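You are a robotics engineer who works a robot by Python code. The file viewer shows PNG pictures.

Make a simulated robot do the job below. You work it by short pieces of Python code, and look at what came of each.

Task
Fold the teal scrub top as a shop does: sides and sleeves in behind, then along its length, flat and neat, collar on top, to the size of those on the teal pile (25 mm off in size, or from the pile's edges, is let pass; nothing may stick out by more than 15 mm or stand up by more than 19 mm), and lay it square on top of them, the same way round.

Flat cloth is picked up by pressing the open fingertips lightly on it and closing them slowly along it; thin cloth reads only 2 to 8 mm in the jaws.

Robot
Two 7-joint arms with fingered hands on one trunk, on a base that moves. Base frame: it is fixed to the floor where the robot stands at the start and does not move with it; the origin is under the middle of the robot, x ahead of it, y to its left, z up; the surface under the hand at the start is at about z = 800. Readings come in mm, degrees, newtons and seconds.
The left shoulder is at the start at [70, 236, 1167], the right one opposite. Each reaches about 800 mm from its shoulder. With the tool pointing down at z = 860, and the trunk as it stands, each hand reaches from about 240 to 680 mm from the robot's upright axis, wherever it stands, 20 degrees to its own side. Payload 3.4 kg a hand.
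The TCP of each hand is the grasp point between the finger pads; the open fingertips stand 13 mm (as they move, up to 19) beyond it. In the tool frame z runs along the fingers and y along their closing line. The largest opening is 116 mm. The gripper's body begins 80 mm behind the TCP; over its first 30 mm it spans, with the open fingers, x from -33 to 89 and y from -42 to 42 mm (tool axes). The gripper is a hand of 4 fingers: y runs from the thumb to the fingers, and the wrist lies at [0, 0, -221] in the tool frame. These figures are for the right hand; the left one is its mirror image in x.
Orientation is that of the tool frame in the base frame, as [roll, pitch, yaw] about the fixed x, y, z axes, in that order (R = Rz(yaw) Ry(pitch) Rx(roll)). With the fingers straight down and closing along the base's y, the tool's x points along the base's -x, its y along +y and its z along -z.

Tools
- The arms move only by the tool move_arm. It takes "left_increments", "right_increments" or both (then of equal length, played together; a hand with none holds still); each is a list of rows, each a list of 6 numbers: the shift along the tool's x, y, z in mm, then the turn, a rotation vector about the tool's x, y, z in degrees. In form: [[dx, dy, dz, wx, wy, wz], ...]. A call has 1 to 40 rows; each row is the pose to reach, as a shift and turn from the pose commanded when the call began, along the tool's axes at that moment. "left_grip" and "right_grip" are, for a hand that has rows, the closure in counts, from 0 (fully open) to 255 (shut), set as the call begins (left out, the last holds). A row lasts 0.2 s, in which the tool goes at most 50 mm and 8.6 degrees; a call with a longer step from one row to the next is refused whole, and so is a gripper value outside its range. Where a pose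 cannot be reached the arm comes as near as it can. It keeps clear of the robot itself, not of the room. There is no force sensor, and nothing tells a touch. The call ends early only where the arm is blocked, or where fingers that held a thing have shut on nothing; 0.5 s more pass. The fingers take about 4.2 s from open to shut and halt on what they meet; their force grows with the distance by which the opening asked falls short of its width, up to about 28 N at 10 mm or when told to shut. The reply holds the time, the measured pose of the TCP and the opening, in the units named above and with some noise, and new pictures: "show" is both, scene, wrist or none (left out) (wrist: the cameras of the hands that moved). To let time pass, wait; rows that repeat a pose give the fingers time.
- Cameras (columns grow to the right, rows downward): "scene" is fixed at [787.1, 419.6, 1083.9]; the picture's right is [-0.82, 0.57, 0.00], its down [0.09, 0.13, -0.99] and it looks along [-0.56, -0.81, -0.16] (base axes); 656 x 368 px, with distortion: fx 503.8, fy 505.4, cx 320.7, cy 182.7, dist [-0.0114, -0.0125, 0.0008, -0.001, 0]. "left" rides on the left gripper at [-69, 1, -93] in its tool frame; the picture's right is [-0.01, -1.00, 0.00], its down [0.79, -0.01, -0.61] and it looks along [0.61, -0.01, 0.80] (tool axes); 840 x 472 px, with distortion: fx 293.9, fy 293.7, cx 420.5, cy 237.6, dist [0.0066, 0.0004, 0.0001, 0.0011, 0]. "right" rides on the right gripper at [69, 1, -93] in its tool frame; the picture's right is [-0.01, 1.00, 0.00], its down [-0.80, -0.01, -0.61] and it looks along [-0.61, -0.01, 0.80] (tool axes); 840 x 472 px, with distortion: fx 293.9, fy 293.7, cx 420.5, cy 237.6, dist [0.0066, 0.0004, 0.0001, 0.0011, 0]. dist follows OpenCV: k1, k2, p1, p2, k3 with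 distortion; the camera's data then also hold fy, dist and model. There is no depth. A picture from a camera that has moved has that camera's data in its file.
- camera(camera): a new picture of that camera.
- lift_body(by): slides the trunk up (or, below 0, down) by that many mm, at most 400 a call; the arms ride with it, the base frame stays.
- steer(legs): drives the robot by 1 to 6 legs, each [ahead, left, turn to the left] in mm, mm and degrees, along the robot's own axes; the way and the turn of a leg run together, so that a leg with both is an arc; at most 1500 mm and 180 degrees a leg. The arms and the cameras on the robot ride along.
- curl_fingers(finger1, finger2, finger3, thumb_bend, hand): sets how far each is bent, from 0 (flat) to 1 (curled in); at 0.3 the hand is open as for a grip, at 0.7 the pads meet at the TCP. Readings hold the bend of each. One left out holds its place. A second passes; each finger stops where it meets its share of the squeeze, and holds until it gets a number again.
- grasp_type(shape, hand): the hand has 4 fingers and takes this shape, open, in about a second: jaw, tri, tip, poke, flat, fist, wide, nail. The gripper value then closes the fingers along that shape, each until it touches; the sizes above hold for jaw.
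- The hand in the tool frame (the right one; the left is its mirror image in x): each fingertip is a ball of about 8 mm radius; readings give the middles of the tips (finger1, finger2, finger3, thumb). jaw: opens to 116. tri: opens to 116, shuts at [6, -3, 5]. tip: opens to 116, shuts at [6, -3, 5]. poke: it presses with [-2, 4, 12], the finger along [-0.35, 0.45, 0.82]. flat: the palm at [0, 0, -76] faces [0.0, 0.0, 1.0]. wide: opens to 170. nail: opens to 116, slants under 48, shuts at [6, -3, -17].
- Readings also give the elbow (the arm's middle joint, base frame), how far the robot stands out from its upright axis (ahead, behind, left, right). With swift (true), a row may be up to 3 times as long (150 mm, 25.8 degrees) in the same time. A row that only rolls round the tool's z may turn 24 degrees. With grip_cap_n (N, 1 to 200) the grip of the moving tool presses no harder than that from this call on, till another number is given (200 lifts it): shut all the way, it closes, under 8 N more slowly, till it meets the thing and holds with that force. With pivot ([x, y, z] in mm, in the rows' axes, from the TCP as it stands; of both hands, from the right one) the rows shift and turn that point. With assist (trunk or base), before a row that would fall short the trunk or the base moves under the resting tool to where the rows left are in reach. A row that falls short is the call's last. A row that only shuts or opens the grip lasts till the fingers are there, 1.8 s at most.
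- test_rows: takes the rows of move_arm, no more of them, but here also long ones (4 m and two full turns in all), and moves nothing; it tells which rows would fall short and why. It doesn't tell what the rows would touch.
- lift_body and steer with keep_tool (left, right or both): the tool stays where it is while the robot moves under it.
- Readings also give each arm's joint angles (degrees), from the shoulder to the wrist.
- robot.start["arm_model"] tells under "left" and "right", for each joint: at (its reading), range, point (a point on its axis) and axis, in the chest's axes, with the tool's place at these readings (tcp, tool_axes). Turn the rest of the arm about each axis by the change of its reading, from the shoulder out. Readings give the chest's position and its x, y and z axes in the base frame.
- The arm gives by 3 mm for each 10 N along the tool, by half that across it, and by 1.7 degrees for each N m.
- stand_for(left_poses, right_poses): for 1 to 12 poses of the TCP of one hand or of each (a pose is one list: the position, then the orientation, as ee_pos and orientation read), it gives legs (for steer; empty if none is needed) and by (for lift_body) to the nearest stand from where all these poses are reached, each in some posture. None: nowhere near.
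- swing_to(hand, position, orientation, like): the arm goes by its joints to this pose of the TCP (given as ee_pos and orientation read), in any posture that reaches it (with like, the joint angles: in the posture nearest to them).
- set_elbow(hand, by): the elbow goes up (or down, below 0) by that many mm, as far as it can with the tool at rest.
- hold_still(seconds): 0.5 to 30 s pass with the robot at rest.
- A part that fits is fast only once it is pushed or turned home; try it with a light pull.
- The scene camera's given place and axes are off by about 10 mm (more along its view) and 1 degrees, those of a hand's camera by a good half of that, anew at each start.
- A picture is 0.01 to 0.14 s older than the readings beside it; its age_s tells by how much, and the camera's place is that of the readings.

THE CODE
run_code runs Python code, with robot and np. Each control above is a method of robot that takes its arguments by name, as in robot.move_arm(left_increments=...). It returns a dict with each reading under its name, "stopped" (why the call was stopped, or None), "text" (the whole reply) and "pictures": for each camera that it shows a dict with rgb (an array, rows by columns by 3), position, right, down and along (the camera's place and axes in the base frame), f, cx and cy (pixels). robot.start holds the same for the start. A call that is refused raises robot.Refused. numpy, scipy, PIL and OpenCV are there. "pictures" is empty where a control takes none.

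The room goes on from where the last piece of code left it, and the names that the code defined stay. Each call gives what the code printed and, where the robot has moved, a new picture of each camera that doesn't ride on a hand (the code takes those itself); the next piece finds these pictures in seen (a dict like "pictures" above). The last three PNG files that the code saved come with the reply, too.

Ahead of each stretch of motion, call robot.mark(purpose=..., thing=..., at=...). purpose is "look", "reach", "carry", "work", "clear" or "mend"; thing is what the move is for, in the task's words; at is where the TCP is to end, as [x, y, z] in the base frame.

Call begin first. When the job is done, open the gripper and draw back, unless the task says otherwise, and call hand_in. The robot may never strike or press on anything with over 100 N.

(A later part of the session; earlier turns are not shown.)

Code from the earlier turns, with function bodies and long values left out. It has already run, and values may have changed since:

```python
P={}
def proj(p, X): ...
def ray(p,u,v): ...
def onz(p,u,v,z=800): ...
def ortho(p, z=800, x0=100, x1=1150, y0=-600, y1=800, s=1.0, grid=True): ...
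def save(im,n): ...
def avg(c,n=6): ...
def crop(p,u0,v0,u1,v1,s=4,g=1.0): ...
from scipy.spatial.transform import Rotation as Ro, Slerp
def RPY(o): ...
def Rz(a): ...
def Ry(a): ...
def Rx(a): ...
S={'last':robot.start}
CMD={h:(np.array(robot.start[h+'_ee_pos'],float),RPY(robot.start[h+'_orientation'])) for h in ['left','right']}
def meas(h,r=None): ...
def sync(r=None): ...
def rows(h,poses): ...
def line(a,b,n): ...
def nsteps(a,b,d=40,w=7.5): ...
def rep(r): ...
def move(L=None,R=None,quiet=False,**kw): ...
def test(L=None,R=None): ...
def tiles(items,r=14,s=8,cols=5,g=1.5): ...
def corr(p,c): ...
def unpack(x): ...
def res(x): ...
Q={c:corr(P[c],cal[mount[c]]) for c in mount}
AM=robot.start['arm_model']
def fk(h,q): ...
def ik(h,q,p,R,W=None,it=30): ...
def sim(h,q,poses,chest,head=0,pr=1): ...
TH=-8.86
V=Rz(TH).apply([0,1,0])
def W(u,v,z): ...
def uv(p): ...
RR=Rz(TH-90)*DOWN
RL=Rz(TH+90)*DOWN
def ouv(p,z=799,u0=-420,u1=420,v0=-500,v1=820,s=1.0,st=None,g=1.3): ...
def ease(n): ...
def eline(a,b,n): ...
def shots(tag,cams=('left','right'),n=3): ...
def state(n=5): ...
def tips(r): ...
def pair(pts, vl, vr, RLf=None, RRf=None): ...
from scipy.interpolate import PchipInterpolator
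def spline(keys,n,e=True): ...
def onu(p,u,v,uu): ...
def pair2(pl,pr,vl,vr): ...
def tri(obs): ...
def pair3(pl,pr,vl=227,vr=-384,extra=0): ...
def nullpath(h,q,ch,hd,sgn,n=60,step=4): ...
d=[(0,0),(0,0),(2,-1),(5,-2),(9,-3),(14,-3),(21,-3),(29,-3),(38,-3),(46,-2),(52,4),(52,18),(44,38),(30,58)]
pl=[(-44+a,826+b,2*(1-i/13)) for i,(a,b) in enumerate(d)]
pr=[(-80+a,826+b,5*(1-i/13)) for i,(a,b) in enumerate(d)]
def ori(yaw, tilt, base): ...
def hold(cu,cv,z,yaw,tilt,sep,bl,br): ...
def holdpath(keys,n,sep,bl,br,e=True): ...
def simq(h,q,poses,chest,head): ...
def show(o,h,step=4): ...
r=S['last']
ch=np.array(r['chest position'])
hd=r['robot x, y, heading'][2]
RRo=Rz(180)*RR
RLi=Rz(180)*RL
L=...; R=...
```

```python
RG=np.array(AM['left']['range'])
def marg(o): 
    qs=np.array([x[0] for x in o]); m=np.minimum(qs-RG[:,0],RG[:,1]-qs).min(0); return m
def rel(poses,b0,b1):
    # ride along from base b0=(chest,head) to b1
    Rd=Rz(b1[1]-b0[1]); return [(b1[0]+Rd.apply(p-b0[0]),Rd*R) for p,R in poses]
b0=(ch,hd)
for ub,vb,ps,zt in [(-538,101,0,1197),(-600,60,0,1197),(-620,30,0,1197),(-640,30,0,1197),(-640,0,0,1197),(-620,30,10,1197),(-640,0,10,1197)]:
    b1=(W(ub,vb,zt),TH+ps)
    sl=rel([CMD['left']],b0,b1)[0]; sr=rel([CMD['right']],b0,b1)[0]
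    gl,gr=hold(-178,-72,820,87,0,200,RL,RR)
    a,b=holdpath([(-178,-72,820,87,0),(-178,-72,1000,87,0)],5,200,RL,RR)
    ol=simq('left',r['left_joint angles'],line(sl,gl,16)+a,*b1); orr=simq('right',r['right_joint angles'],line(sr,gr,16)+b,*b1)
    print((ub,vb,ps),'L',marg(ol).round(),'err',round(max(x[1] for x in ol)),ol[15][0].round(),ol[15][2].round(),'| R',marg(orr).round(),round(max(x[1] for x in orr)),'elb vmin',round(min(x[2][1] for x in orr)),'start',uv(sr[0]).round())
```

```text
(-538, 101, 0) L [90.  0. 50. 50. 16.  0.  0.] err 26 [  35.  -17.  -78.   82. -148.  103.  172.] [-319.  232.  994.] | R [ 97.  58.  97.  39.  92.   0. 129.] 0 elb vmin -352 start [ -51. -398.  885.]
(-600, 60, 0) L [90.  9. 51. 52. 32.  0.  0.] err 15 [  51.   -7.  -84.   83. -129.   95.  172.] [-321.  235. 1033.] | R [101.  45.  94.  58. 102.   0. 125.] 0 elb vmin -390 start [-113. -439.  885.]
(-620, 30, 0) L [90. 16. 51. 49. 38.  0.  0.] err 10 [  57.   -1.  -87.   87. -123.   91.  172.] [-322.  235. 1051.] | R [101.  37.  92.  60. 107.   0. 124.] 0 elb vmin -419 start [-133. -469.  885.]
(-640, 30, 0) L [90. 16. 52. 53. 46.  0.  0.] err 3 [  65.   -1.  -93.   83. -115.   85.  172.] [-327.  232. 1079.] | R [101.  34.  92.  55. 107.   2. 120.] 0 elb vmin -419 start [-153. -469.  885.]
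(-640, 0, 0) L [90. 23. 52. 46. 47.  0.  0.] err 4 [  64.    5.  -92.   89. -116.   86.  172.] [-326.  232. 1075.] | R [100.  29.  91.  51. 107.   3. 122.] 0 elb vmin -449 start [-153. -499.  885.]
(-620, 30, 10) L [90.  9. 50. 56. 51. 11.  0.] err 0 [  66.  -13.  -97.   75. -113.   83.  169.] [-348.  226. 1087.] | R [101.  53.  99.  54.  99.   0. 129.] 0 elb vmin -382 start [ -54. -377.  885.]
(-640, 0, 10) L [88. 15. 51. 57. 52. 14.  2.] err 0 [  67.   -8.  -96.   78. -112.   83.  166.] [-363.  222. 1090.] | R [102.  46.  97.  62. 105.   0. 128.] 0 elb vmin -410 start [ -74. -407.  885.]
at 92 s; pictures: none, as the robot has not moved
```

```python
SEP=214
gl,gr=hold(-178,-72,820,87,0,SEP,RLi,RR)
pl_,pr_=hold(-178,-72,860,87,0,SEP,RLi,RR)
L=line(CMD['left'],pl_,16)+line(pl_,gl,2); R=line(CMD['right'],pr_,16)+line(pr_,gr,2)
print(test(L,R)['text'][:300])
a,b=holdpath([(-178,-72,820,87,0),(-178,-72,1000,87,0)],5,SEP,RLi,RR)
ol=simq('left',r['left_joint angles'],L+a,ch,hd); orr=simq('right',r['right_joint angles'],R+b,ch,hd)
show(ol,'left'); show(orr,'right')
ql,qr=ol[-1][0],orr[-1][0]
import itertools
res_=[]
for ub,vb,ps,zt in itertools.product([-440,-410],[200,250,300],[0,12,24],[1280,1380]):
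    b1=(W(ub,vb,zt),TH+ps); bt=(ch+[0,0,zt-ch[2]],hd)
    z0=1000+zt-ch[2]
    # final lay path at the pile
    a2,b2=holdpath([(230,516,1215,-2.6,55),(310,512,1165,-2.6,65),(230,516,1140,-2.6,58),(80,522,1000,-2.6,45),(-62,528,856,-2.6,35)],16,SEP,RLi,RR)
    # pose before the drive
    sl=rel([a2[0]],b1,bt)[0]; sr=rel([b2[0]],b1,bt)[0]; c=uv((sl[0]+sr[0])/2)
    a1,b1_=holdpath([(-178,-72,z0,87,0),(-160,-50,1215,75,8),(c[0],c[1],1215,-2.6-ps,55)],16,SEP,RLi,RR)
    o1=simq('left',ql,a1,*bt); o2=simq('right',qr,b1_,*bt)
    o3=simq('left',o1[-1][0],a2,*b1); o4=simq('right',o2[-1][0],b2,*b1)
    print((ub,vb,ps,zt),'errs',[round(max(x[1] for x in o)) for o in (o1,o2,o3,o4)],'L',marg(o1+o3).round(),'R',marg(o2+o4).round(),'Lelb vmax',round(max(x[2][1] for x in o3)))
```

```text
every row is in reach
left fingertips at the last pose, as now bent (base frame): [[279.0, -60.0, 815.0], [242.0, -52.0, 815.0], [228.0, -118.0, 815.0], [265.0, -126.0, 815.0]]
right fingertips at the last pose, as now bent (base frame): [[451.0, -96.0, 815.0], [488.0, -104.0, 815.0], [474.0, -170.0
l [-31. 192. 882.] q [ 80.  26. -94.  83. -97.  81.  49.] err 0 elb [-215.  430. 1153.]
l [-99. 123. 876.] q [  80.   20.  -96.   93. -100.   81.   43.] err 0 elb [-208.  403. 1148.]
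l [-166.   54.  870.] q [  79.   10.  -98.   97. -102.   82.   35.] err 0 elb [-201.  353. 1142.]
l [-234.  -15.  864.] q [  78.   -5. -100.   94. -103.   82.   24.] err 0 elb [-206.  285. 1136.]
l [-285.  -66.  840.] q [  75.  -17. -104.   86. -104.   80.   13.] err 0 elb [-228.  227. 1123.]
l [-285.  -66.  932.] q [ 83. -16. -93.  91. -97.  89.  15.] err 0 elb [-218.  231. 1163.]
l [-285.  -66. 1000.] q [ 88. -17. -85.  92. -91.  96.  16.] err 0 elb [-216.  229. 1192.]
r [ -51. -381.  882.] q [ 35.  55. -22.  75.  58. -98.  -3.] err 0 elb [-354. -355. 1076.]
r [ -57. -300.  876.] q [ 32.  53. -26.  88.  59. -99. -11.] err 0 elb [-356. -348. 1063.]
r [ -62. -219.  870.] q [  34.   49.  -33.   96.   57. -101.  -21.] err 0 elb [-342. -332. 1050.]
r [ -67. -138.  864.] q [  38.   41.  -42.   99.   55. -102.  -32.] err 0 elb [-319. -303. 1038.]
r [-71. -78. 840.] q [  40.   34.  -49.   97.   51. -100.  -42.] err 0 elb [-302. -273. 1027.]
r [-71. -78. 932.] q [  47.   34.  -44.  103.   58. -112.  -39.] err 0 elb [-281. -274. 1052.]
r [ -71.  -78. 1000.] q [  61.   37.  -50.  103.   71. -115.  -34.] err 0 elb [-259. -286. 1101.]
(-440, 200, 0, 1280) errs [0, 223, 0, 1236] L [60.  6. 21. 27.  0.  0.  5.] R [ 0.  0. 50.  0.  0.  0.  0.] Lelb vmax 712
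(-440, 200, 0, 1380) errs [0, 607, 2, 738] L [49.  7. 32. 19.  0.  4. 12.] R [0. 0. 0. 0. 0. 0. 0.] Lelb vmax 702
(-440, 200, 12, 1280) errs [0, 86, 0, 1079] L [61.  6. 37. 34. 17.  0.  0.] R [ 0.  0. 54.  0.  0.  0.  0.] Lelb vmax 717
(-440, 200, 12, 1380) errs [0, 120, 2, 144] L [67.  7. 39. 23.  5.  5.  0.] R [87.  0. 52.  0. 89.  0. 68.] Lelb vmax 696
(-440, 200, 24, 1280) errs [63, 0, 59, 0] L [61.  6. 39. 19. 31.  0.  0.] R [83. 19. 58. 41. 73.  0. 62.] Lelb vmax 705
(-440, 200, 24, 1380) errs [84, 0, 73, 0] L [68.  7. 42.  4. 23.  5.  0.] R [92. 10. 74. 31. 90.  0. 71.] Lelb vmax 678
(-440, 250, 0, 1280) errs [0, 218, 16, 1170] L [60.  6. 25. 24.  0.  0. 17.] R [ 0.  0. 53.  0. 54.  0.  0.] Lelb vmax 761
(-440, 250, 0, 1380) errs [0, 223, 9, 1047] L [42.  7. 35. 21.  0.  4. 30.] R [ 0.  0.  0.  0. 25.  0.  0.] Lelb vmax 748
(-440, 250, 12, 1280) errs [0, 0, 0, 0] L [61.  6. 40. 32.  7.  0.  5.] R [81.  8. 52. 26. 73.  0. 66.] Lelb vmax 763
(-440, 250, 12, 1380) errs [0, 0, 1, 12] L [68.  7. 38. 31.  0.  5.  1.] R [90.  0. 69.  2. 90.  0. 76.] Lelb vmax 742
(-440, 250, 24, 1280) errs [2, 0, 46, 0] L [61.  6. 33. 14. 17.  0.  0.] R [86. 29. 58. 41. 73.  0. 61.] Lelb vmax 752
(-440, 250, 24, 1380) errs [1, 0, 94, 0] L [68.  7. 39.  8.  6.  5.  0.] R [87. 22. 75. 33. 90.  0. 72.] Lelb vmax 722
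(-440, 300, 0, 1280) errs [0, 10, 27, 1158] L [60.  6. 35. 19.  0.  0. 27.] R [ 0.  0. 57.  0.  0.  0.  0.] Lelb vmax 808
(-440, 300, 0, 1380) errs [0, 16, 17, 149] L [39.  7. 36. 23.  0.  4. 18.] R [94.  0. 51. 12. 89.  0. 73.] Lelb vmax 790
(-440, 300, 12, 1280) errs [0, 0, 0, 0] L [61.  6. 38. 27.  1.  0. 19.] R [84. 25. 53. 41. 73.  0. 66.] Lelb vmax 807
(-440, 300, 12, 1380) errs [0, 0, 8, 0] L [68.  7. 39. 33.  0.  5. 31.] R [86. 19. 70. 35. 90.  0. 78.] Lelb vmax 783
(-440, 300, 24, 1280) errs [0, 0, 1012, 0] L [ 0.  0. 39.  0. 48.  0.  0.] R [86. 39. 58. 36. 73.  0. 61.] Lelb vmax 655
(-440, 300, 24, 1380) errs [0, 0, 1023, 0] L [ 0.  0. 29.  0. 36.  0.  0.] R [81. 32. 77. 32. 89.  0. 74.] Lelb vmax 650
(-410, 200, 0, 1280) errs [0, 275, 0, 289] L [60.  6.  7. 24.  0.  0.  9.] R [69.  0. 49.  0. 73.  0. 78.] Lelb vmax 712
(-410, 200, 0, 1380) errs [0, 281, 9, 498] L [33.  7. 33. 17.  0.  4. 19.] R [ 0.  0. 47.  0.  0.  0.  0.] Lelb vmax 707
(-410, 200, 12, 1280) errs [0, 0, 0, 1211] L [61.  6. 38. 32. 11.  0.  1.] R [ 0.  0. 56.  0.  0.  0.  0.] Lelb vmax 719
(-410, 200, 12, 1380) errs [0, 7, 0, 131] L [67.  7. 37. 27.  0.  5.  0.] R [94.  0. 56. 12. 89.  0. 67.] Lelb vmax 705
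(-410, 200, 24, 1280) errs [0, 0, 38, 0] L [61.  6. 37. 15. 25.  0.  0.] R [84. 17. 55. 41. 73.  0. 59.] Lelb vmax 711
(-410, 200, 24, 1380) errs [0, 0, 81, 0] L [68.  7. 42.  8. 14.  5.  0.] R [90.  9. 71. 33. 90.  0. 68.] Lelb vmax 688
(-410, 250, 0, 1280) errs [0, 127, 16, 1144] L [60.  6.  0. 19.  0.  0. 21.] R [ 0.  0. 53.  0.  0.  0.  0.] Lelb vmax 762
(-410, 250, 0, 1380) errs [0, 81, 17, 213] L [31.  7. 34. 18.  0.  4. 30.] R [90.  0. 41.  0. 89.  0. 68.] Lelb vmax 753
(-410, 250, 12, 1280) errs [0, 0, 0, 0] L [61.  6. 38. 26.  1.  0. 15.] R [82. 16. 49. 41. 73.  0. 63.] Lelb vmax 767
(-410, 250, 12, 1380) errs [0, 0, 3, 0] L [67.  7. 38. 28.  0.  5. 27.] R [88. 10. 65. 34. 90.  0. 73.] Lelb vmax 750
(-410, 250, 24, 1280) errs [0, 0, 1, 0] L [61.  6. 30. 26. 11.  0.  0.] R [86. 28. 55. 41. 73.  0. 58.] Lelb vmax 758
(-410, 250, 24, 1380) errs [0, 0, 6, 0] L [68.  7. 42. 14.  0.  5.  0.] R [85. 21. 72. 31. 90.  0. 69.] Lelb vmax 733
(-410, 300, 0, 1280) errs [0, 0, 45, 0] L [60.  6. 29. 14.  0.  0. 31.] R [81.  3. 44. 34. 73.  0. 67.] Lelb vmax 810
(-410, 300, 0, 1380) errs [0, 0, 27, 43] L [31.  7. 35. 21.  0.  4. 11.] R [91.  0. 55. 20. 90.  0. 75.] Lelb vmax 797
(-410, 300, 12, 1280) errs [0, 0, 9, 0] L [60.  6. 39. 22.  0.  0. 26.] R [85. 26. 50. 41. 73.  0. 62.] Lelb vmax 812
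(-410, 300, 12, 1380) errs [0, 0, 11, 0] L [57.  7. 38. 31.  0.  5. 24.] R [85. 22. 67. 33. 90.  0. 75.] Lelb vmax 791
(-410, 300, 24, 1280) errs [0, 0, 0, 0] L [60.  6. 38. 32.  6.  0.  8.] R [86. 37. 55. 33. 73.  0. 58.] Lelb vmax 800
(-410, 300, 24, 1380) errs [0, 0, 4, 0] L [68.  7. 38. 23.  0.  5.  0.] R [80. 31. 73. 30. 89.  0. 71.] Lelb vmax 774
at 92 s; pictures: scene
```

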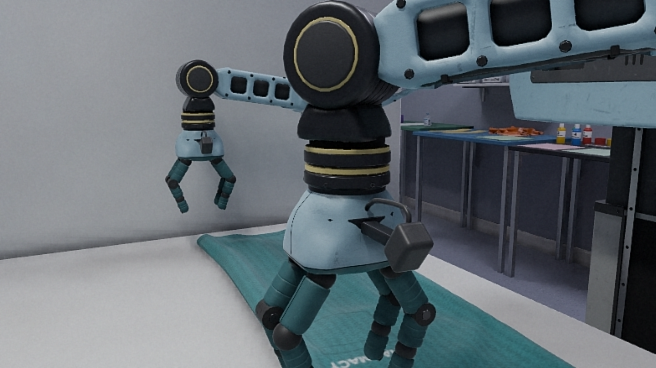

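```python
robot.mark(purpose="reach",thing="teal scrub top, middle of its length at both side edges",at=W(-284,-75,820).tolist())
pl_,pr_=hold(-177,-81,868,87,0,SEP,RLi,RR)
L=eline(CMD['left'],pl_,16); R=eline(CMD['right'],pr_,16)
bump=np.sin(np.pi*ease(16))*25
L=[(p+[0,0,b],q_) for (p,q_),b in zip(L,bump)]; R=[(p+[0,0,b],q_) for (p,q_),b in zip(R,bump)]
print(test(L,R)['text'][:30])
r=move(L,R,left_grip=165,right_grip=165); tips(r)
shots('24',('left','right','scene'),n=3)
save(np.vstack([ouv(Q['right24'],808,-170,30,-450,320,1.6),ouv(Q['left24'],808,-400,-170,-450,320,1.6)]),'b.png')
```

```text
every row is in reach
left fin
t 96.2 stopped None base [27.3, 115.3, -8.9] chest [29.2, 112.6, 1196.3] out [520.0, 260.0, 300.0, 460.0]
  left [253.0, -97.8, 867.8] [-179.8, 0.0, 168.3] open 41.0 elbow [355.0, 187.0, 1140.0] q [78.3, -18.7, -101.7, 86.3, -100.8, 81.3, 14.1] cmd-meas [ 0.  -0.1  0.2]
  right [462.3, -141.6, 868.2] [-179.9, 0.2, 168.1] open 40.1 elbow [205.0, -298.0, 1035.0] q [41.7, 36.1, -47.1, 100.5, 53.8, -103.7, -41.8] cmd-meas [ 0.2 -0.3 -0.2]
    left uv [-283.9  -75.3  867.8] cmd [-283.9  -75.4  868. ] tipz [862.5 863.3 863.1 862.4] tips [[27.9, 5.2], [27.9, 4.4], [-27.8, 4.8], [-29.0, 5.5]] open 41.0 [0.56, 0.56, 0.56, 0.56]
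    right uv [-70.3 -86.4 868.2] cmd [-70.1 -86.6 868. ] tipz [862.8 863.  863.7 862.8] tips [[27.9, 5.3], [27.8, 5.2], [-27.9, 4.6], [-29.3, 5.4]] open 40.1 [0.56, 0.56, 0.56, 0.56]
at 96 s; pictures: scene, hands.png, b.png
```

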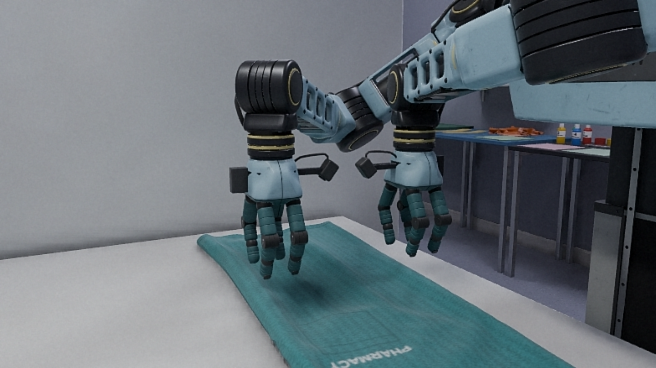

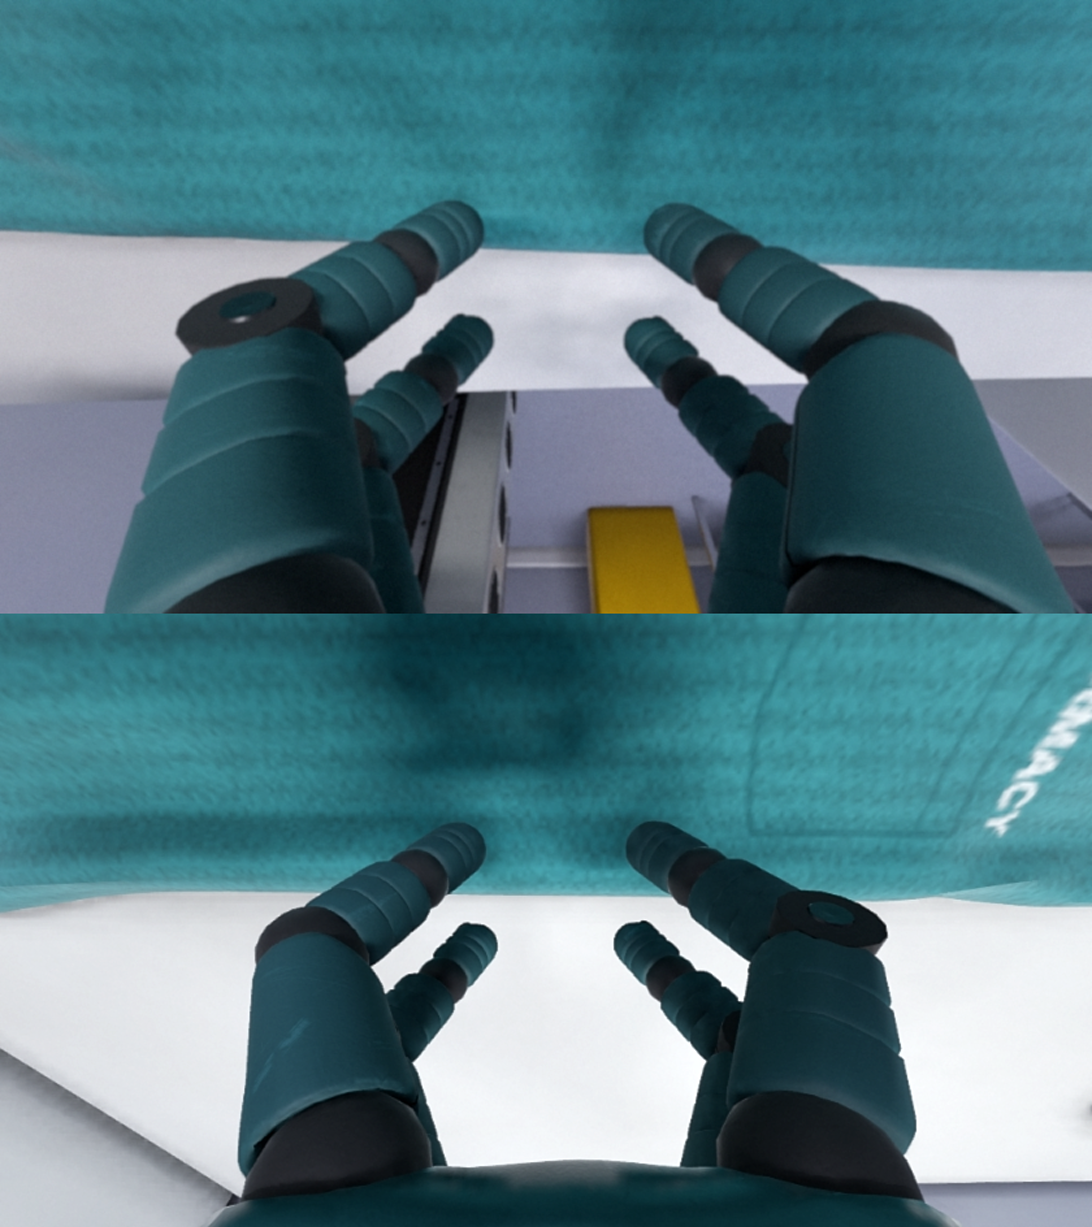

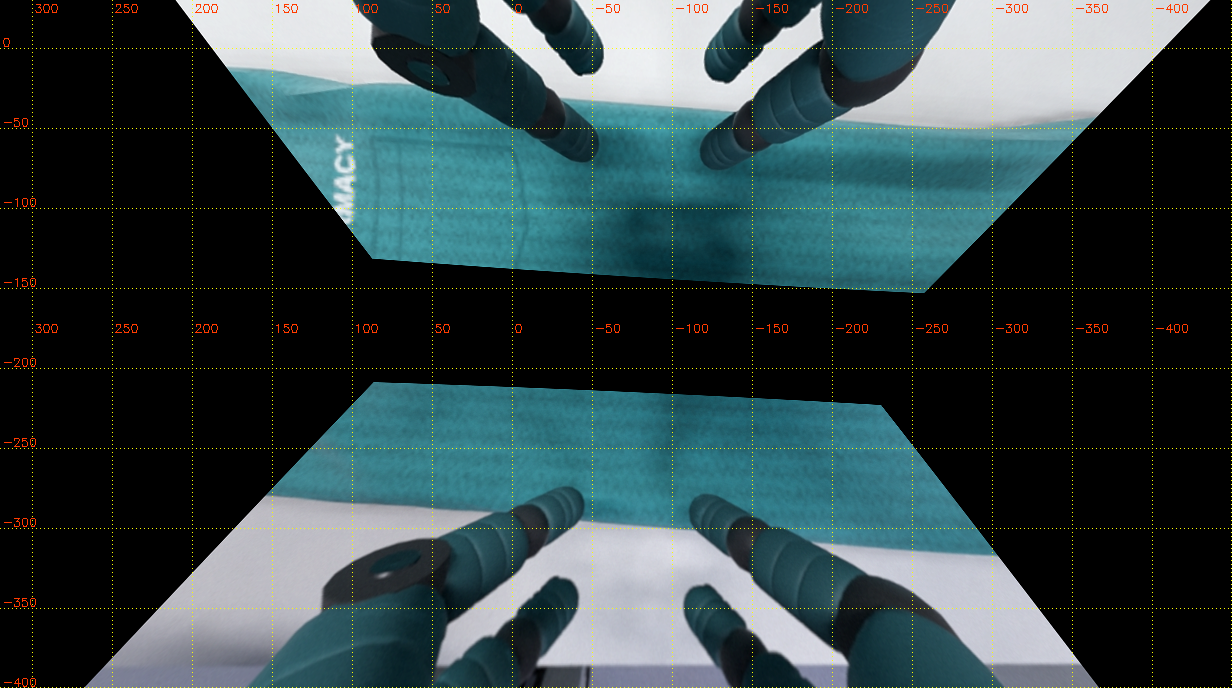

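```python
SEP=204
gl,gr=hold(-168,-81,816.3,85.5,0,SEP,RLi,RR)
ml,mr=hold(-168,-81,836,85.5,0,SEP,RLi,RR)
L=line(CMD['left'],ml,2)+eline(ml,gl,3); R=line(CMD['right'],mr,2)+eline(mr,gr,3)
t=test(L,R)['text']; print(t[:400])
if t.startswith('every'):
    r=move(L,R,quiet=True); tips(r)
    shots('25',('left','right','scene'),n=2)
```

```text
every row is in reach
left fingertips at the last pose, as now bent (base frame): [[292.0, -75.0, 811.0], [255.0, -66.0, 812.0], [243.0, -121.0, 811.0], [279.0, -130.0, 812.0]]
right fingertips at the last pose, as now bent (base frame): [[454.0, -114.0, 811.0], [491.0, -122.0, 811.0], [478.0, -177.0, 811.0], [441.0, -169.0, 811.0]]
    left uv [-269.8  -72.9  817.9] cmd [-269.7  -73.   816.3] tipz [812.6 813.6 813.2 812.3] tips [[27.9, 5.2], [27.9, 4.4], [-27.8, 4.8], [-29.0, 5.5]] open 41.0 [0.56, 0.56, 0.56, 0.56]
    right uv [-66.8 -88.9 818.4] cmd [-66.3 -89.  816.3] tipz [813.1 813.3 813.8 812.9] tips [[27.9, 5.3], [27.8, 5.2], [-27.9, 4.6], [-29.3, 5.4]] open 40.1 [0.56, 0.56, 0.56, 0.56]
at 98 s; pictures: scene, hands.png
```

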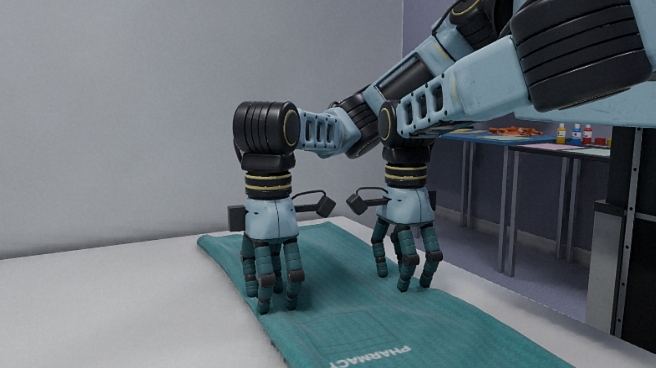

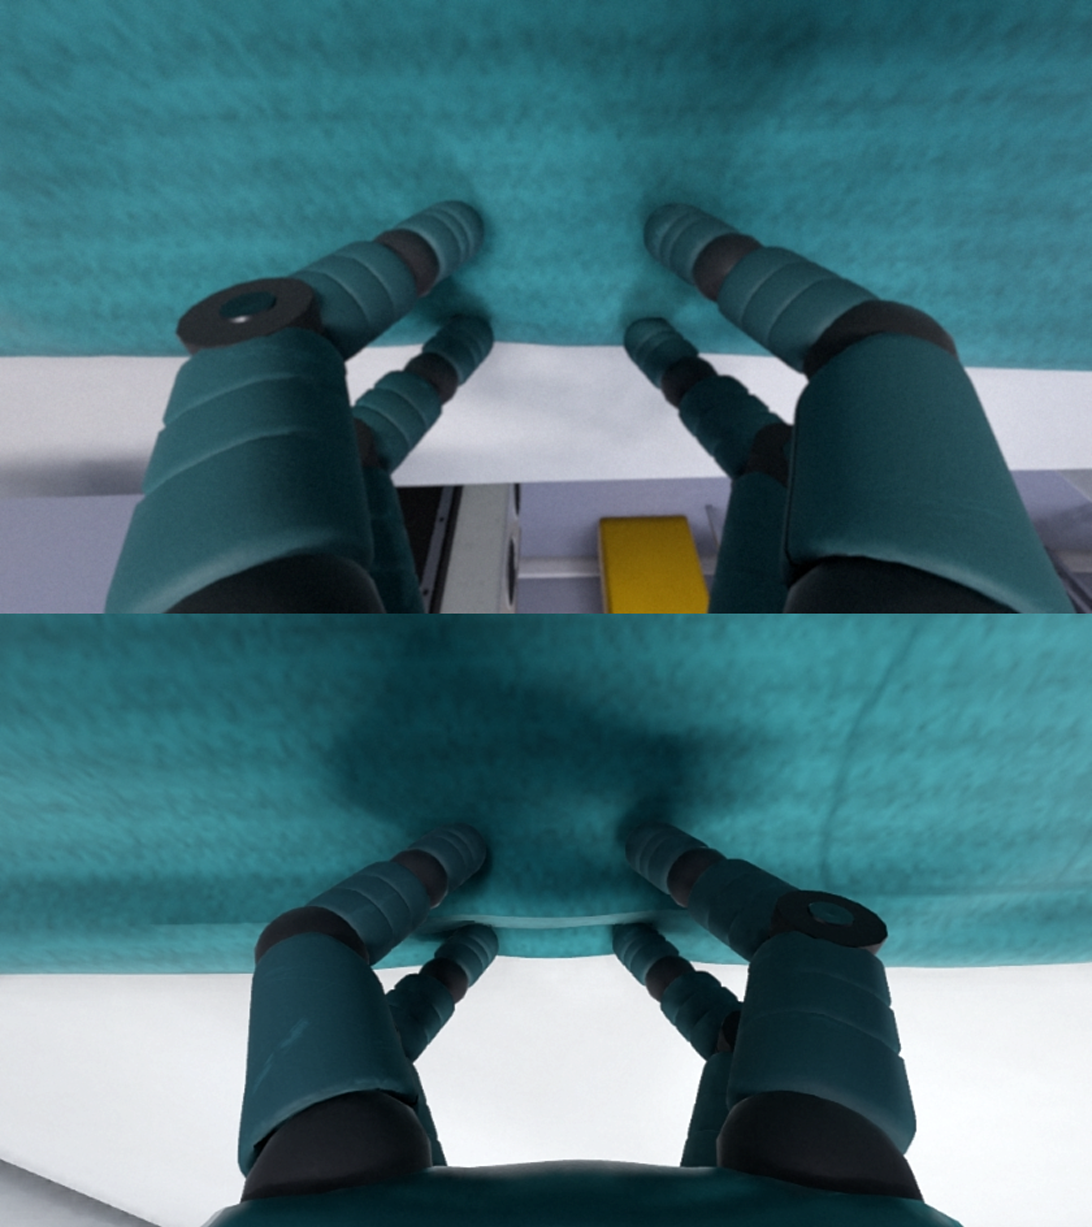

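```python
r=move([gl]*2,[gr]*2,quiet=True,left_grip=255,right_grip=255); tips(r); print(r['time'])
shots('26',('left','right','scene'),n=2)
save(crop(P['scene26'],180,200,600,368,3.2,1.6),'a.png')
```

```text
left uv [-269.8  -73.3  817.8] cmd [-269.7  -73.   816.3] tipz [813.3 813.7 814.1 814.9] tips [[9.4, 4.4], [7.3, 4.2], [-11.7, 3.8], [-7.8, 2.8]] open 6.1 [0.69, 0.71, 0.68, 0.68]
    right uv [-66.7 -88.6 818.3] cmd [-66.3 -89.  816.3] tipz [813.3 813.  812.6 813.4] tips [[11.1, 5.0], [9.9, 5.4], [-8.0, 5.7], [-7.9, 4.8]] open 1.7 [0.68, 0.69, 0.7, 0.69]
100.4
at 101 s; pictures: scene, hands.png, a.png
```

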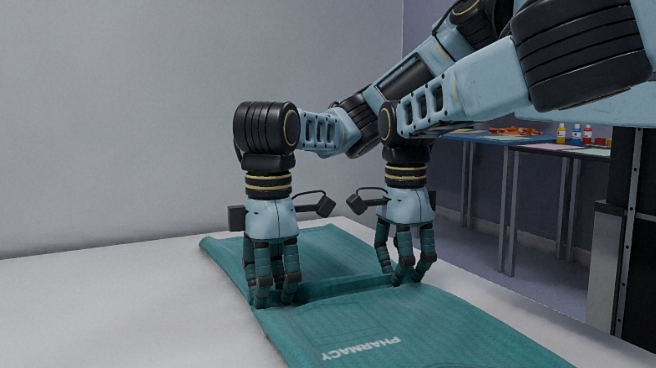

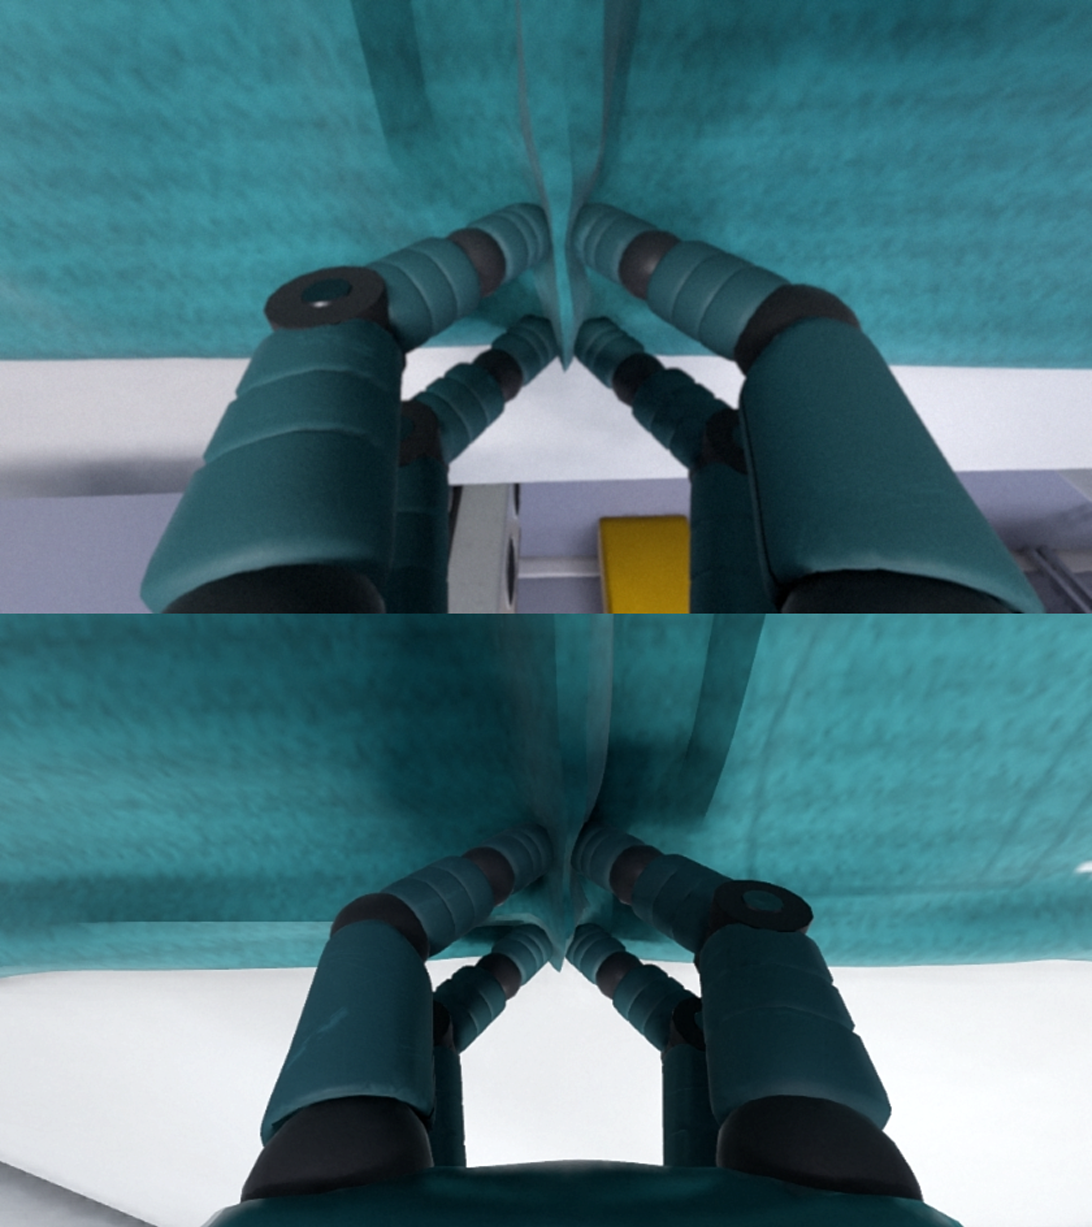

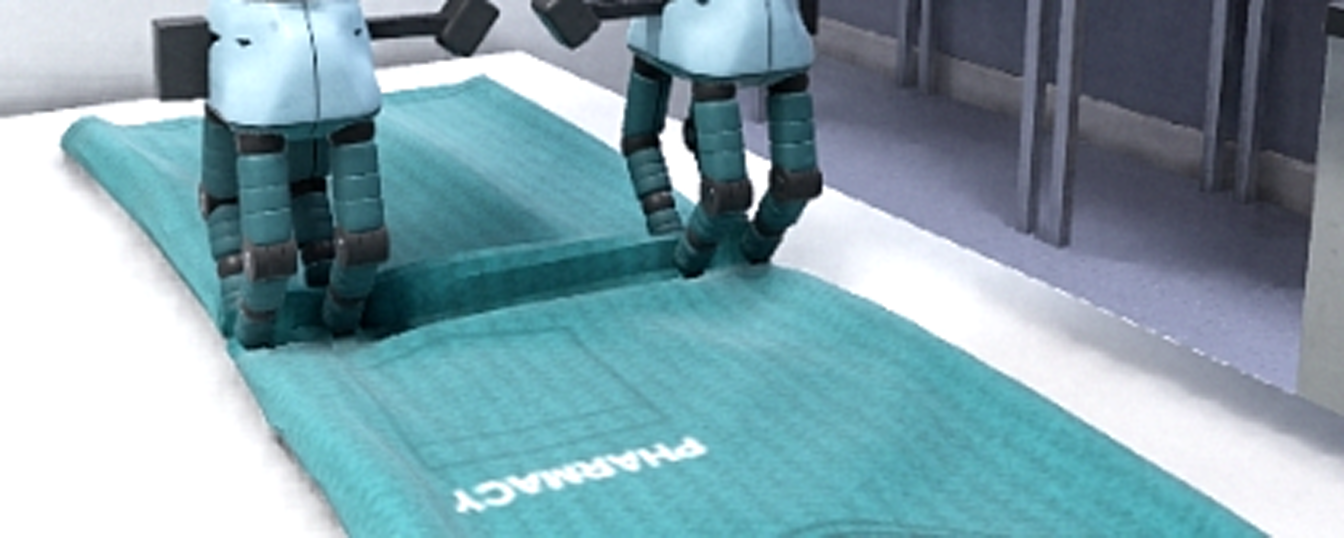

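```python
robot.mark(purpose="work",thing="teal scrub top: fold it along its length by lifting the middle",at=W(-270,-73,1190).tolist())
L,R=holdpath([(-168,-81,817,85.5,0),(-168,-81,985,85.5,0)],11,SEP+2,RLi,RR)
print(test(L,R)['text'][:30])
r=move(L,R,quiet=True); tips(r); print(r['time'],r['left_joint angles'],r['right_joint angles'])
shots('27',('left','right','scene'),n=2)
save(crop(P['scene27'],180,120,600,368,3.2,1.6),'a.png')
```

```text
every row is in reach
left fin
    left uv [-271.1  -72.7  985.1] cmd [-270.7  -72.9  985. ] tipz [980.7 980.9 981.1 982.3] tips [[9.4, 4.4], [7.3, 4.2], [-10.7, 4.0], [-7.8, 2.8]] open 6.1 [0.69, 0.71, 0.68, 0.68]
    right uv [-65.7 -89.3 985.1] cmd [-65.3 -89.1 985. ] tipz [980.1 979.7 979.4 980.3] tips [[11.1, 5.0], [9.9, 5.4], [-8.0, 5.7], [-7.9, 4.8]] open 1.7 [0.68, 0.69, 0.7, 0.69]
103.3 [89.0, -17.0, -87.6, 89.1, -91.0, 92.6, 11.8] [69.1, 44.1, -62.3, 103.1, 77.8, -105.3, -32.0]
at 104 s; pictures: scene, hands.png, a.png
```

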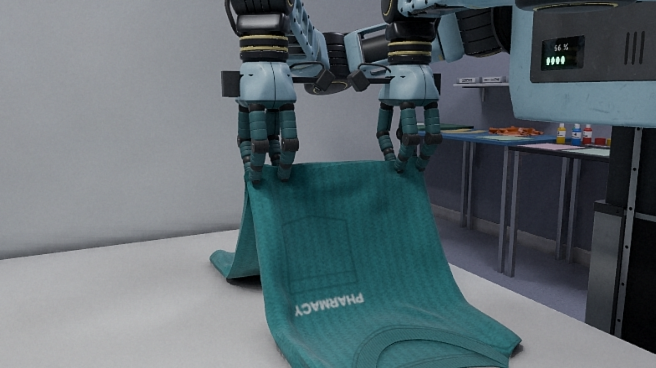

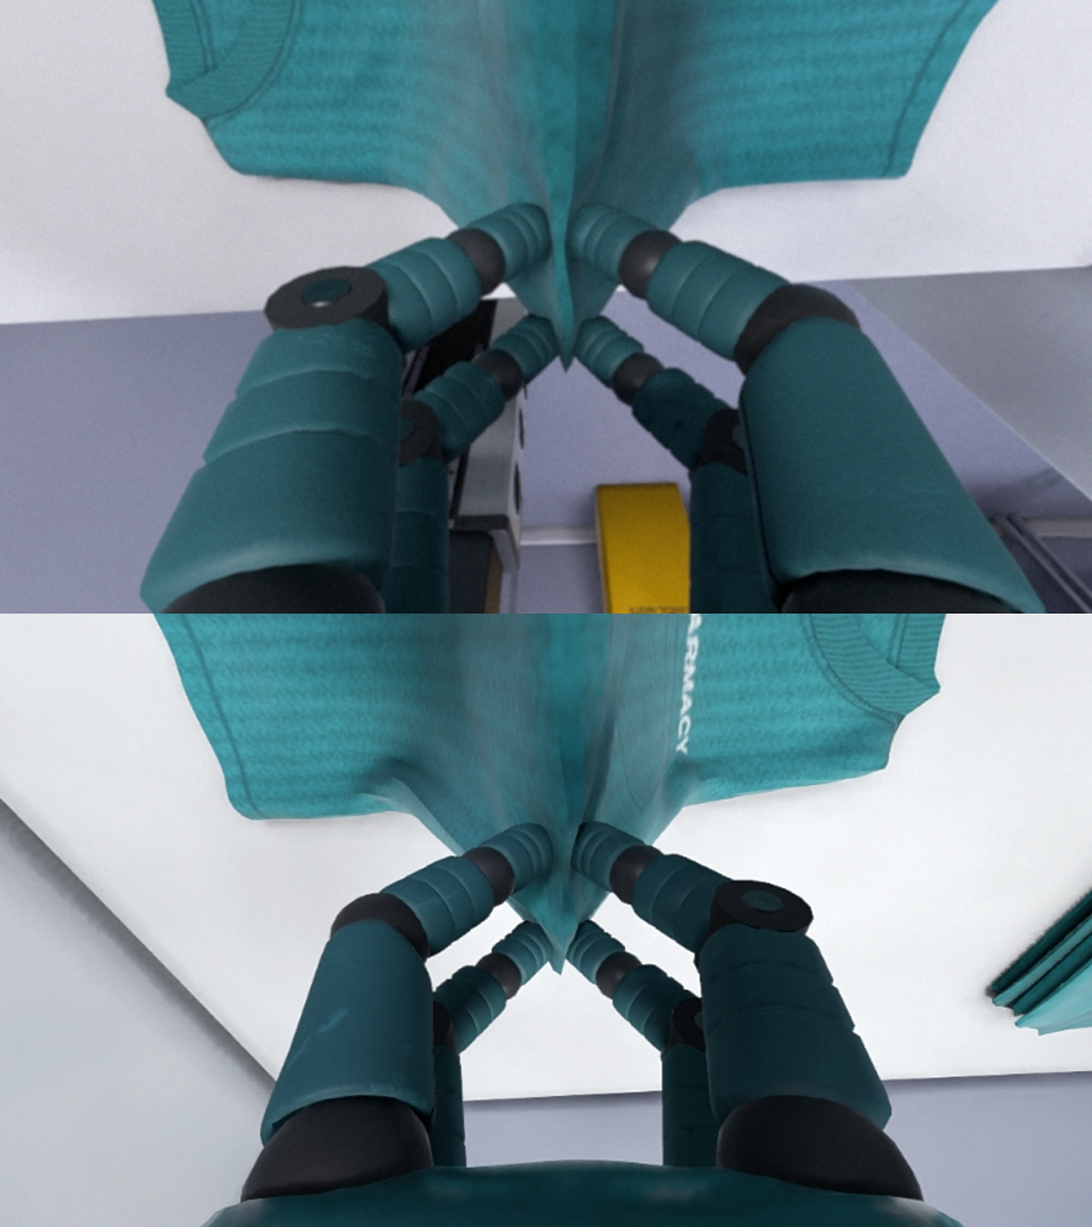

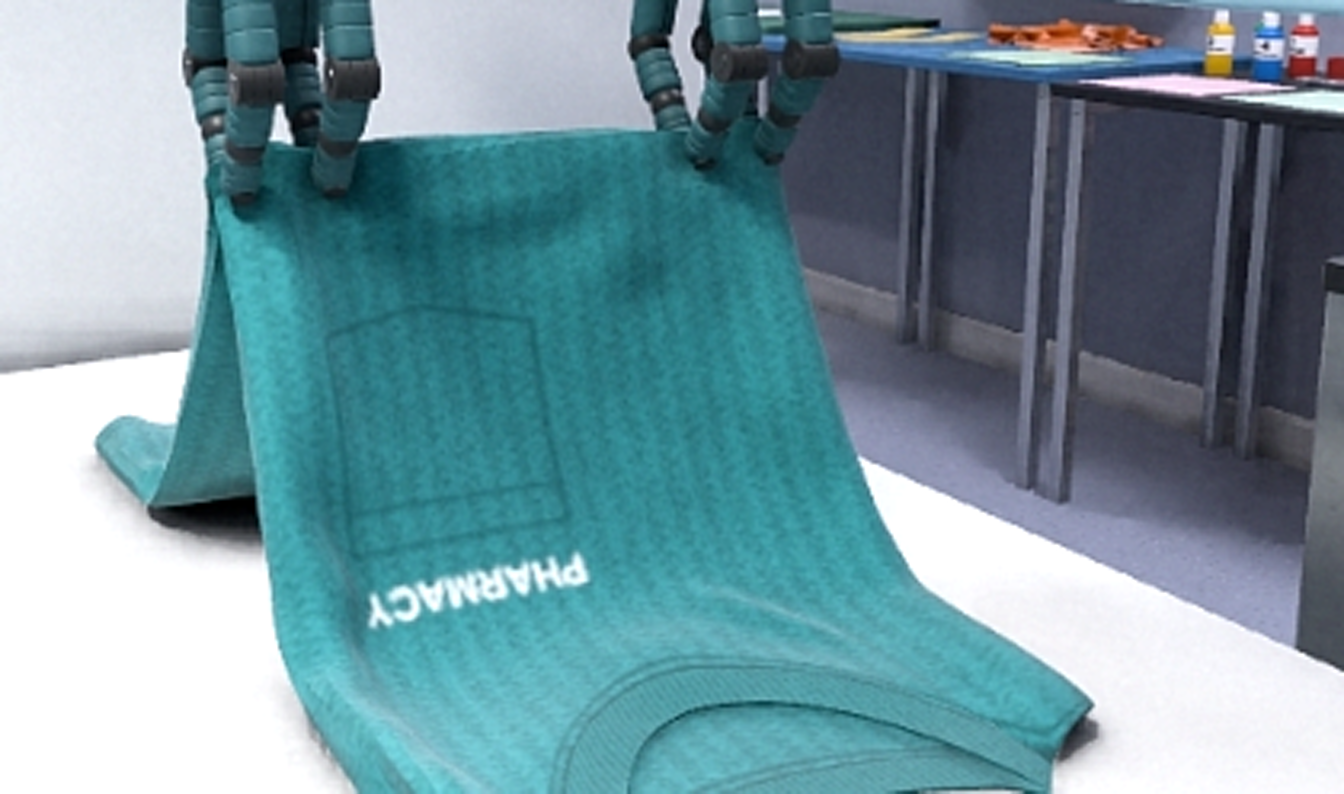

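```python
X,e=tri([(Q['left'],447,388),(Q['scene'],585,203)]); print('column crossbar',X.round(),e)
X,e=tri([(Q['left'],394,388),(Q['scene'],621,213)]); print('column corner',X.round(),e)
r=S['last']; ch=np.array(r['chest position']); hd=r['robot x, y, heading'][2]
ql,qr=r['left_joint angles'],r['right_joint angles']
SP=206
def plan(ub,vb,ps,zt,t0,t1,verbose=False):
    b1=(W(ub,vb,zt),TH+ps); bt=(ch+[0,0,zt-ch[2]],hd)
    z0=985+zt-ch[2]
    a2,b2=holdpath([(215,516,1215,-2.6,t0-15),(295,512,1205,-2.6,t0),(300,512,1160,-2.6,t0),(225,516,1135,-2.6,t0-7),(80,522,1000,-2.6,(t0+t1)/2),(-62,528,856,-2.6,t1)],18,SP,RLi,RR)
    sl=rel([a2[0]],b1,bt)[0]; sr=rel([b2[0]],b1,bt)[0]; c=uv((sl[0]+sr[0])/2)
    a1,b1_=holdpath([(-168,-81,z0,85.5,0),(-168,-81,1190,85.5,0),(-140,-20,1215,65,10),(c[0],c[1],1215,-2.6-ps,t0-15)],20,SP,RLi,RR)
    o1=simq('left',ql,a1,*bt); o2=simq('right',qr,b1_,*bt)
    o3=simq('left',o1[-1][0],a2,*b1); o4=simq('right',o2[-1][0],b2,*b1)
    errs=[round(max(x[1] for x in o)) for o in (o1,o2,o3,o4)]
    if verbose:
        print(c); show(o1,'l'); show(o3,'l'); show(o2,'r'); show(o4,'r')
    if max(errs)<2 or verbose: print((ub,vb,ps,zt,t0,t1),errs,'L',marg(o1+o3).round(),'R',marg(o2+o4).round(),'Lelb',round(max(x[2][1] for x in o3)))
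for a in itertools.product([-440,-415],[210,235],[12,18],[1290,1340],[60],[15,30]): plan(*a)
```

```text
column crossbar [-57.   2. 898.] [array([ 0.5, -1.1]), array([ 1. , -0.9])]
column corner [  7.  95. 918.] [array([ 3.7, -8.3]), array([ 6.7, -7.8])]
(-440, 235, 18, 1290, 60, 15) [0, 0, 1, 0] L [66.  4. 35. 20. 48.  0.  0.] R [78. 19. 59. 39. 73.  0. 71.] Lelb 734
(-440, 235, 18, 1290, 60, 30) [0, 0, 1, 0] L [66.  4. 38. 19. 25.  0.  0.] R [78. 19. 51. 39. 73.  0. 61.] Lelb 742
(-415, 210, 18, 1290, 60, 15) [0, 0, 0, 0] L [66.  4. 30. 34. 50.  0.  0.] R [77. 15. 57. 39. 73.  0. 69.] Lelb 719
(-415, 210, 18, 1290, 60, 30) [0, 0, 0, 0] L [66.  4. 33. 34. 26.  0.  0.] R [77. 13. 49. 39. 73.  0. 59.] Lelb 724
(-415, 210, 18, 1340, 60, 15) [0, 0, 0, 0] L [71.  5. 29. 31. 45.  3.  0.] R [86. 13. 62. 36. 79.  3. 74.] Lelb 710
(-415, 210, 18, 1340, 60, 30) [0, 0, 0, 0] L [71.  5. 37. 31. 19.  3.  0.] R [86. 11. 53. 35. 79.  3. 64.] Lelb 716
(-415, 235, 12, 1290, 60, 15) [0, 0, 0, 0] L [66.  4. 47. 32. 41.  0.  7.] R [77.  9. 55. 34. 73.  0. 71.] Lelb 747
(-415, 235, 12, 1290, 60, 30) [0, 0, 0, 0] L [66.  4. 48. 30. 17.  0.  7.] R [77.  9. 46. 33. 73.  0. 61.] Lelb 750
(-415, 235, 12, 1340, 60, 15) [0, 0, 0, 0] L [71.  5. 42. 28. 35.  3.  9.] R [86.  7. 60. 29. 79.  3. 76.] Lelb 740
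(-415, 235, 12, 1340, 60, 30) [0, 0, 0, 0] L [71.  5. 47. 28.  8.  3.  9.] R [86.  6. 51. 29. 79.  3. 66.] Lelb 743
(-415, 235, 18, 1290, 60, 15) [0, 0, 0, 0] L [66.  4. 42. 35. 44.  0.  0.] R [79. 22. 57. 42. 73.  0. 67.] Lelb 741
(-415, 235, 18, 1290, 60, 30) [0, 0, 0, 0] L [66.  4. 43. 35. 21.  0.  0.] R [79. 18. 49. 42. 73.  0. 58.] Lelb 746
(-415, 235, 18, 1340, 60, 15) [0, 0, 0, 0] L [71.  5. 34. 32. 39.  3.  0.] R [88. 19. 62. 40. 79.  3. 73.] Lelb 733
(-415, 235, 18, 1340, 60, 30) [0, 0, 0, 0] L [71.  5. 40. 32. 14.  3.  0.] R [88. 17. 54. 40. 79.  3. 63.] Lelb 738
at 104 s; pictures: none, as the robot has not moved
```

```python
def azl(c,u,v,base):
    p=Q[c]; d=ray(p,u,v); Rb=Rz(base[2]).inv()
    o=Rb.apply(p['position']-[base[0],base[1],0]); d=Rb.apply(d)
    return o,d
save(np.vstack([crop(P['left17'],0,0,420,330,2.4,2)[:,:1008],crop(P['left24'],200,280,620,472,2.4,2)]),'a.png')
for c,u,v,b in [('left17',296,56,[-84.4,132.8,-8.9]),('left17',315,137,[-84.4,132.8,-8.9]),('left24',361,304,[27.3,115.3,-8.9]),('left24',396,304,[27.3,115.3,-8.9]),('left',394,388,[-1.7,-0.2,-0.2]),('left',502,388,[-1.7,-0.2,-0.2]),('scene',528,190,[-1.7,-0.2,-0.2])]:
    o,d=azl(c,u,v,b)
    print(c,u,v,[ (yy,round(o[0]+(yy-o[1])*d[0]/d[1])) for yy in (-110,-90,-70,70,90,110)], 'y at x=-57:',round(o[1]+(-57-o[0])*d[1]/d[0]))
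```

```text
left17 296 56 [(-110, -1046), (-90, -954), (-70, -863), (70, -225), (90, -134), (110, -42)] y at x=-57: 107
left17 315 137 [(-110, -67), (-90, -41), (-70, -15), (70, 170), (90, 196), (110, 222)] y at x=-57: -102
left24 361 304 [(-110, 111), (-90, 47), (-70, -18), (70, -468), (90, -533), (110, -597)] y at x=-57: -58
left24 396 304 [(-110, -97), (-90, -225), (-70, -352), (70, -1248), (90, -1376), (110, -1504)] y at x=-57: -116
left 394 388 [(-110, 2484), (-90, 2249), (-70, 2013), (70, 364), (90, 128), (110, -107)] y at x=-57: 106
left 502 388 [(-110, -78), (-90, -6), (-70, 66), (70, 570), (90, 642), (110, 714)] y at x=-57: -104
scene 528 190 [(-110, -61), (-90, -29), (-70, 3), (70, 224), (90, 256), (110, 287)] y at x=-57: -108
at 104 s; pictures: a.png
```

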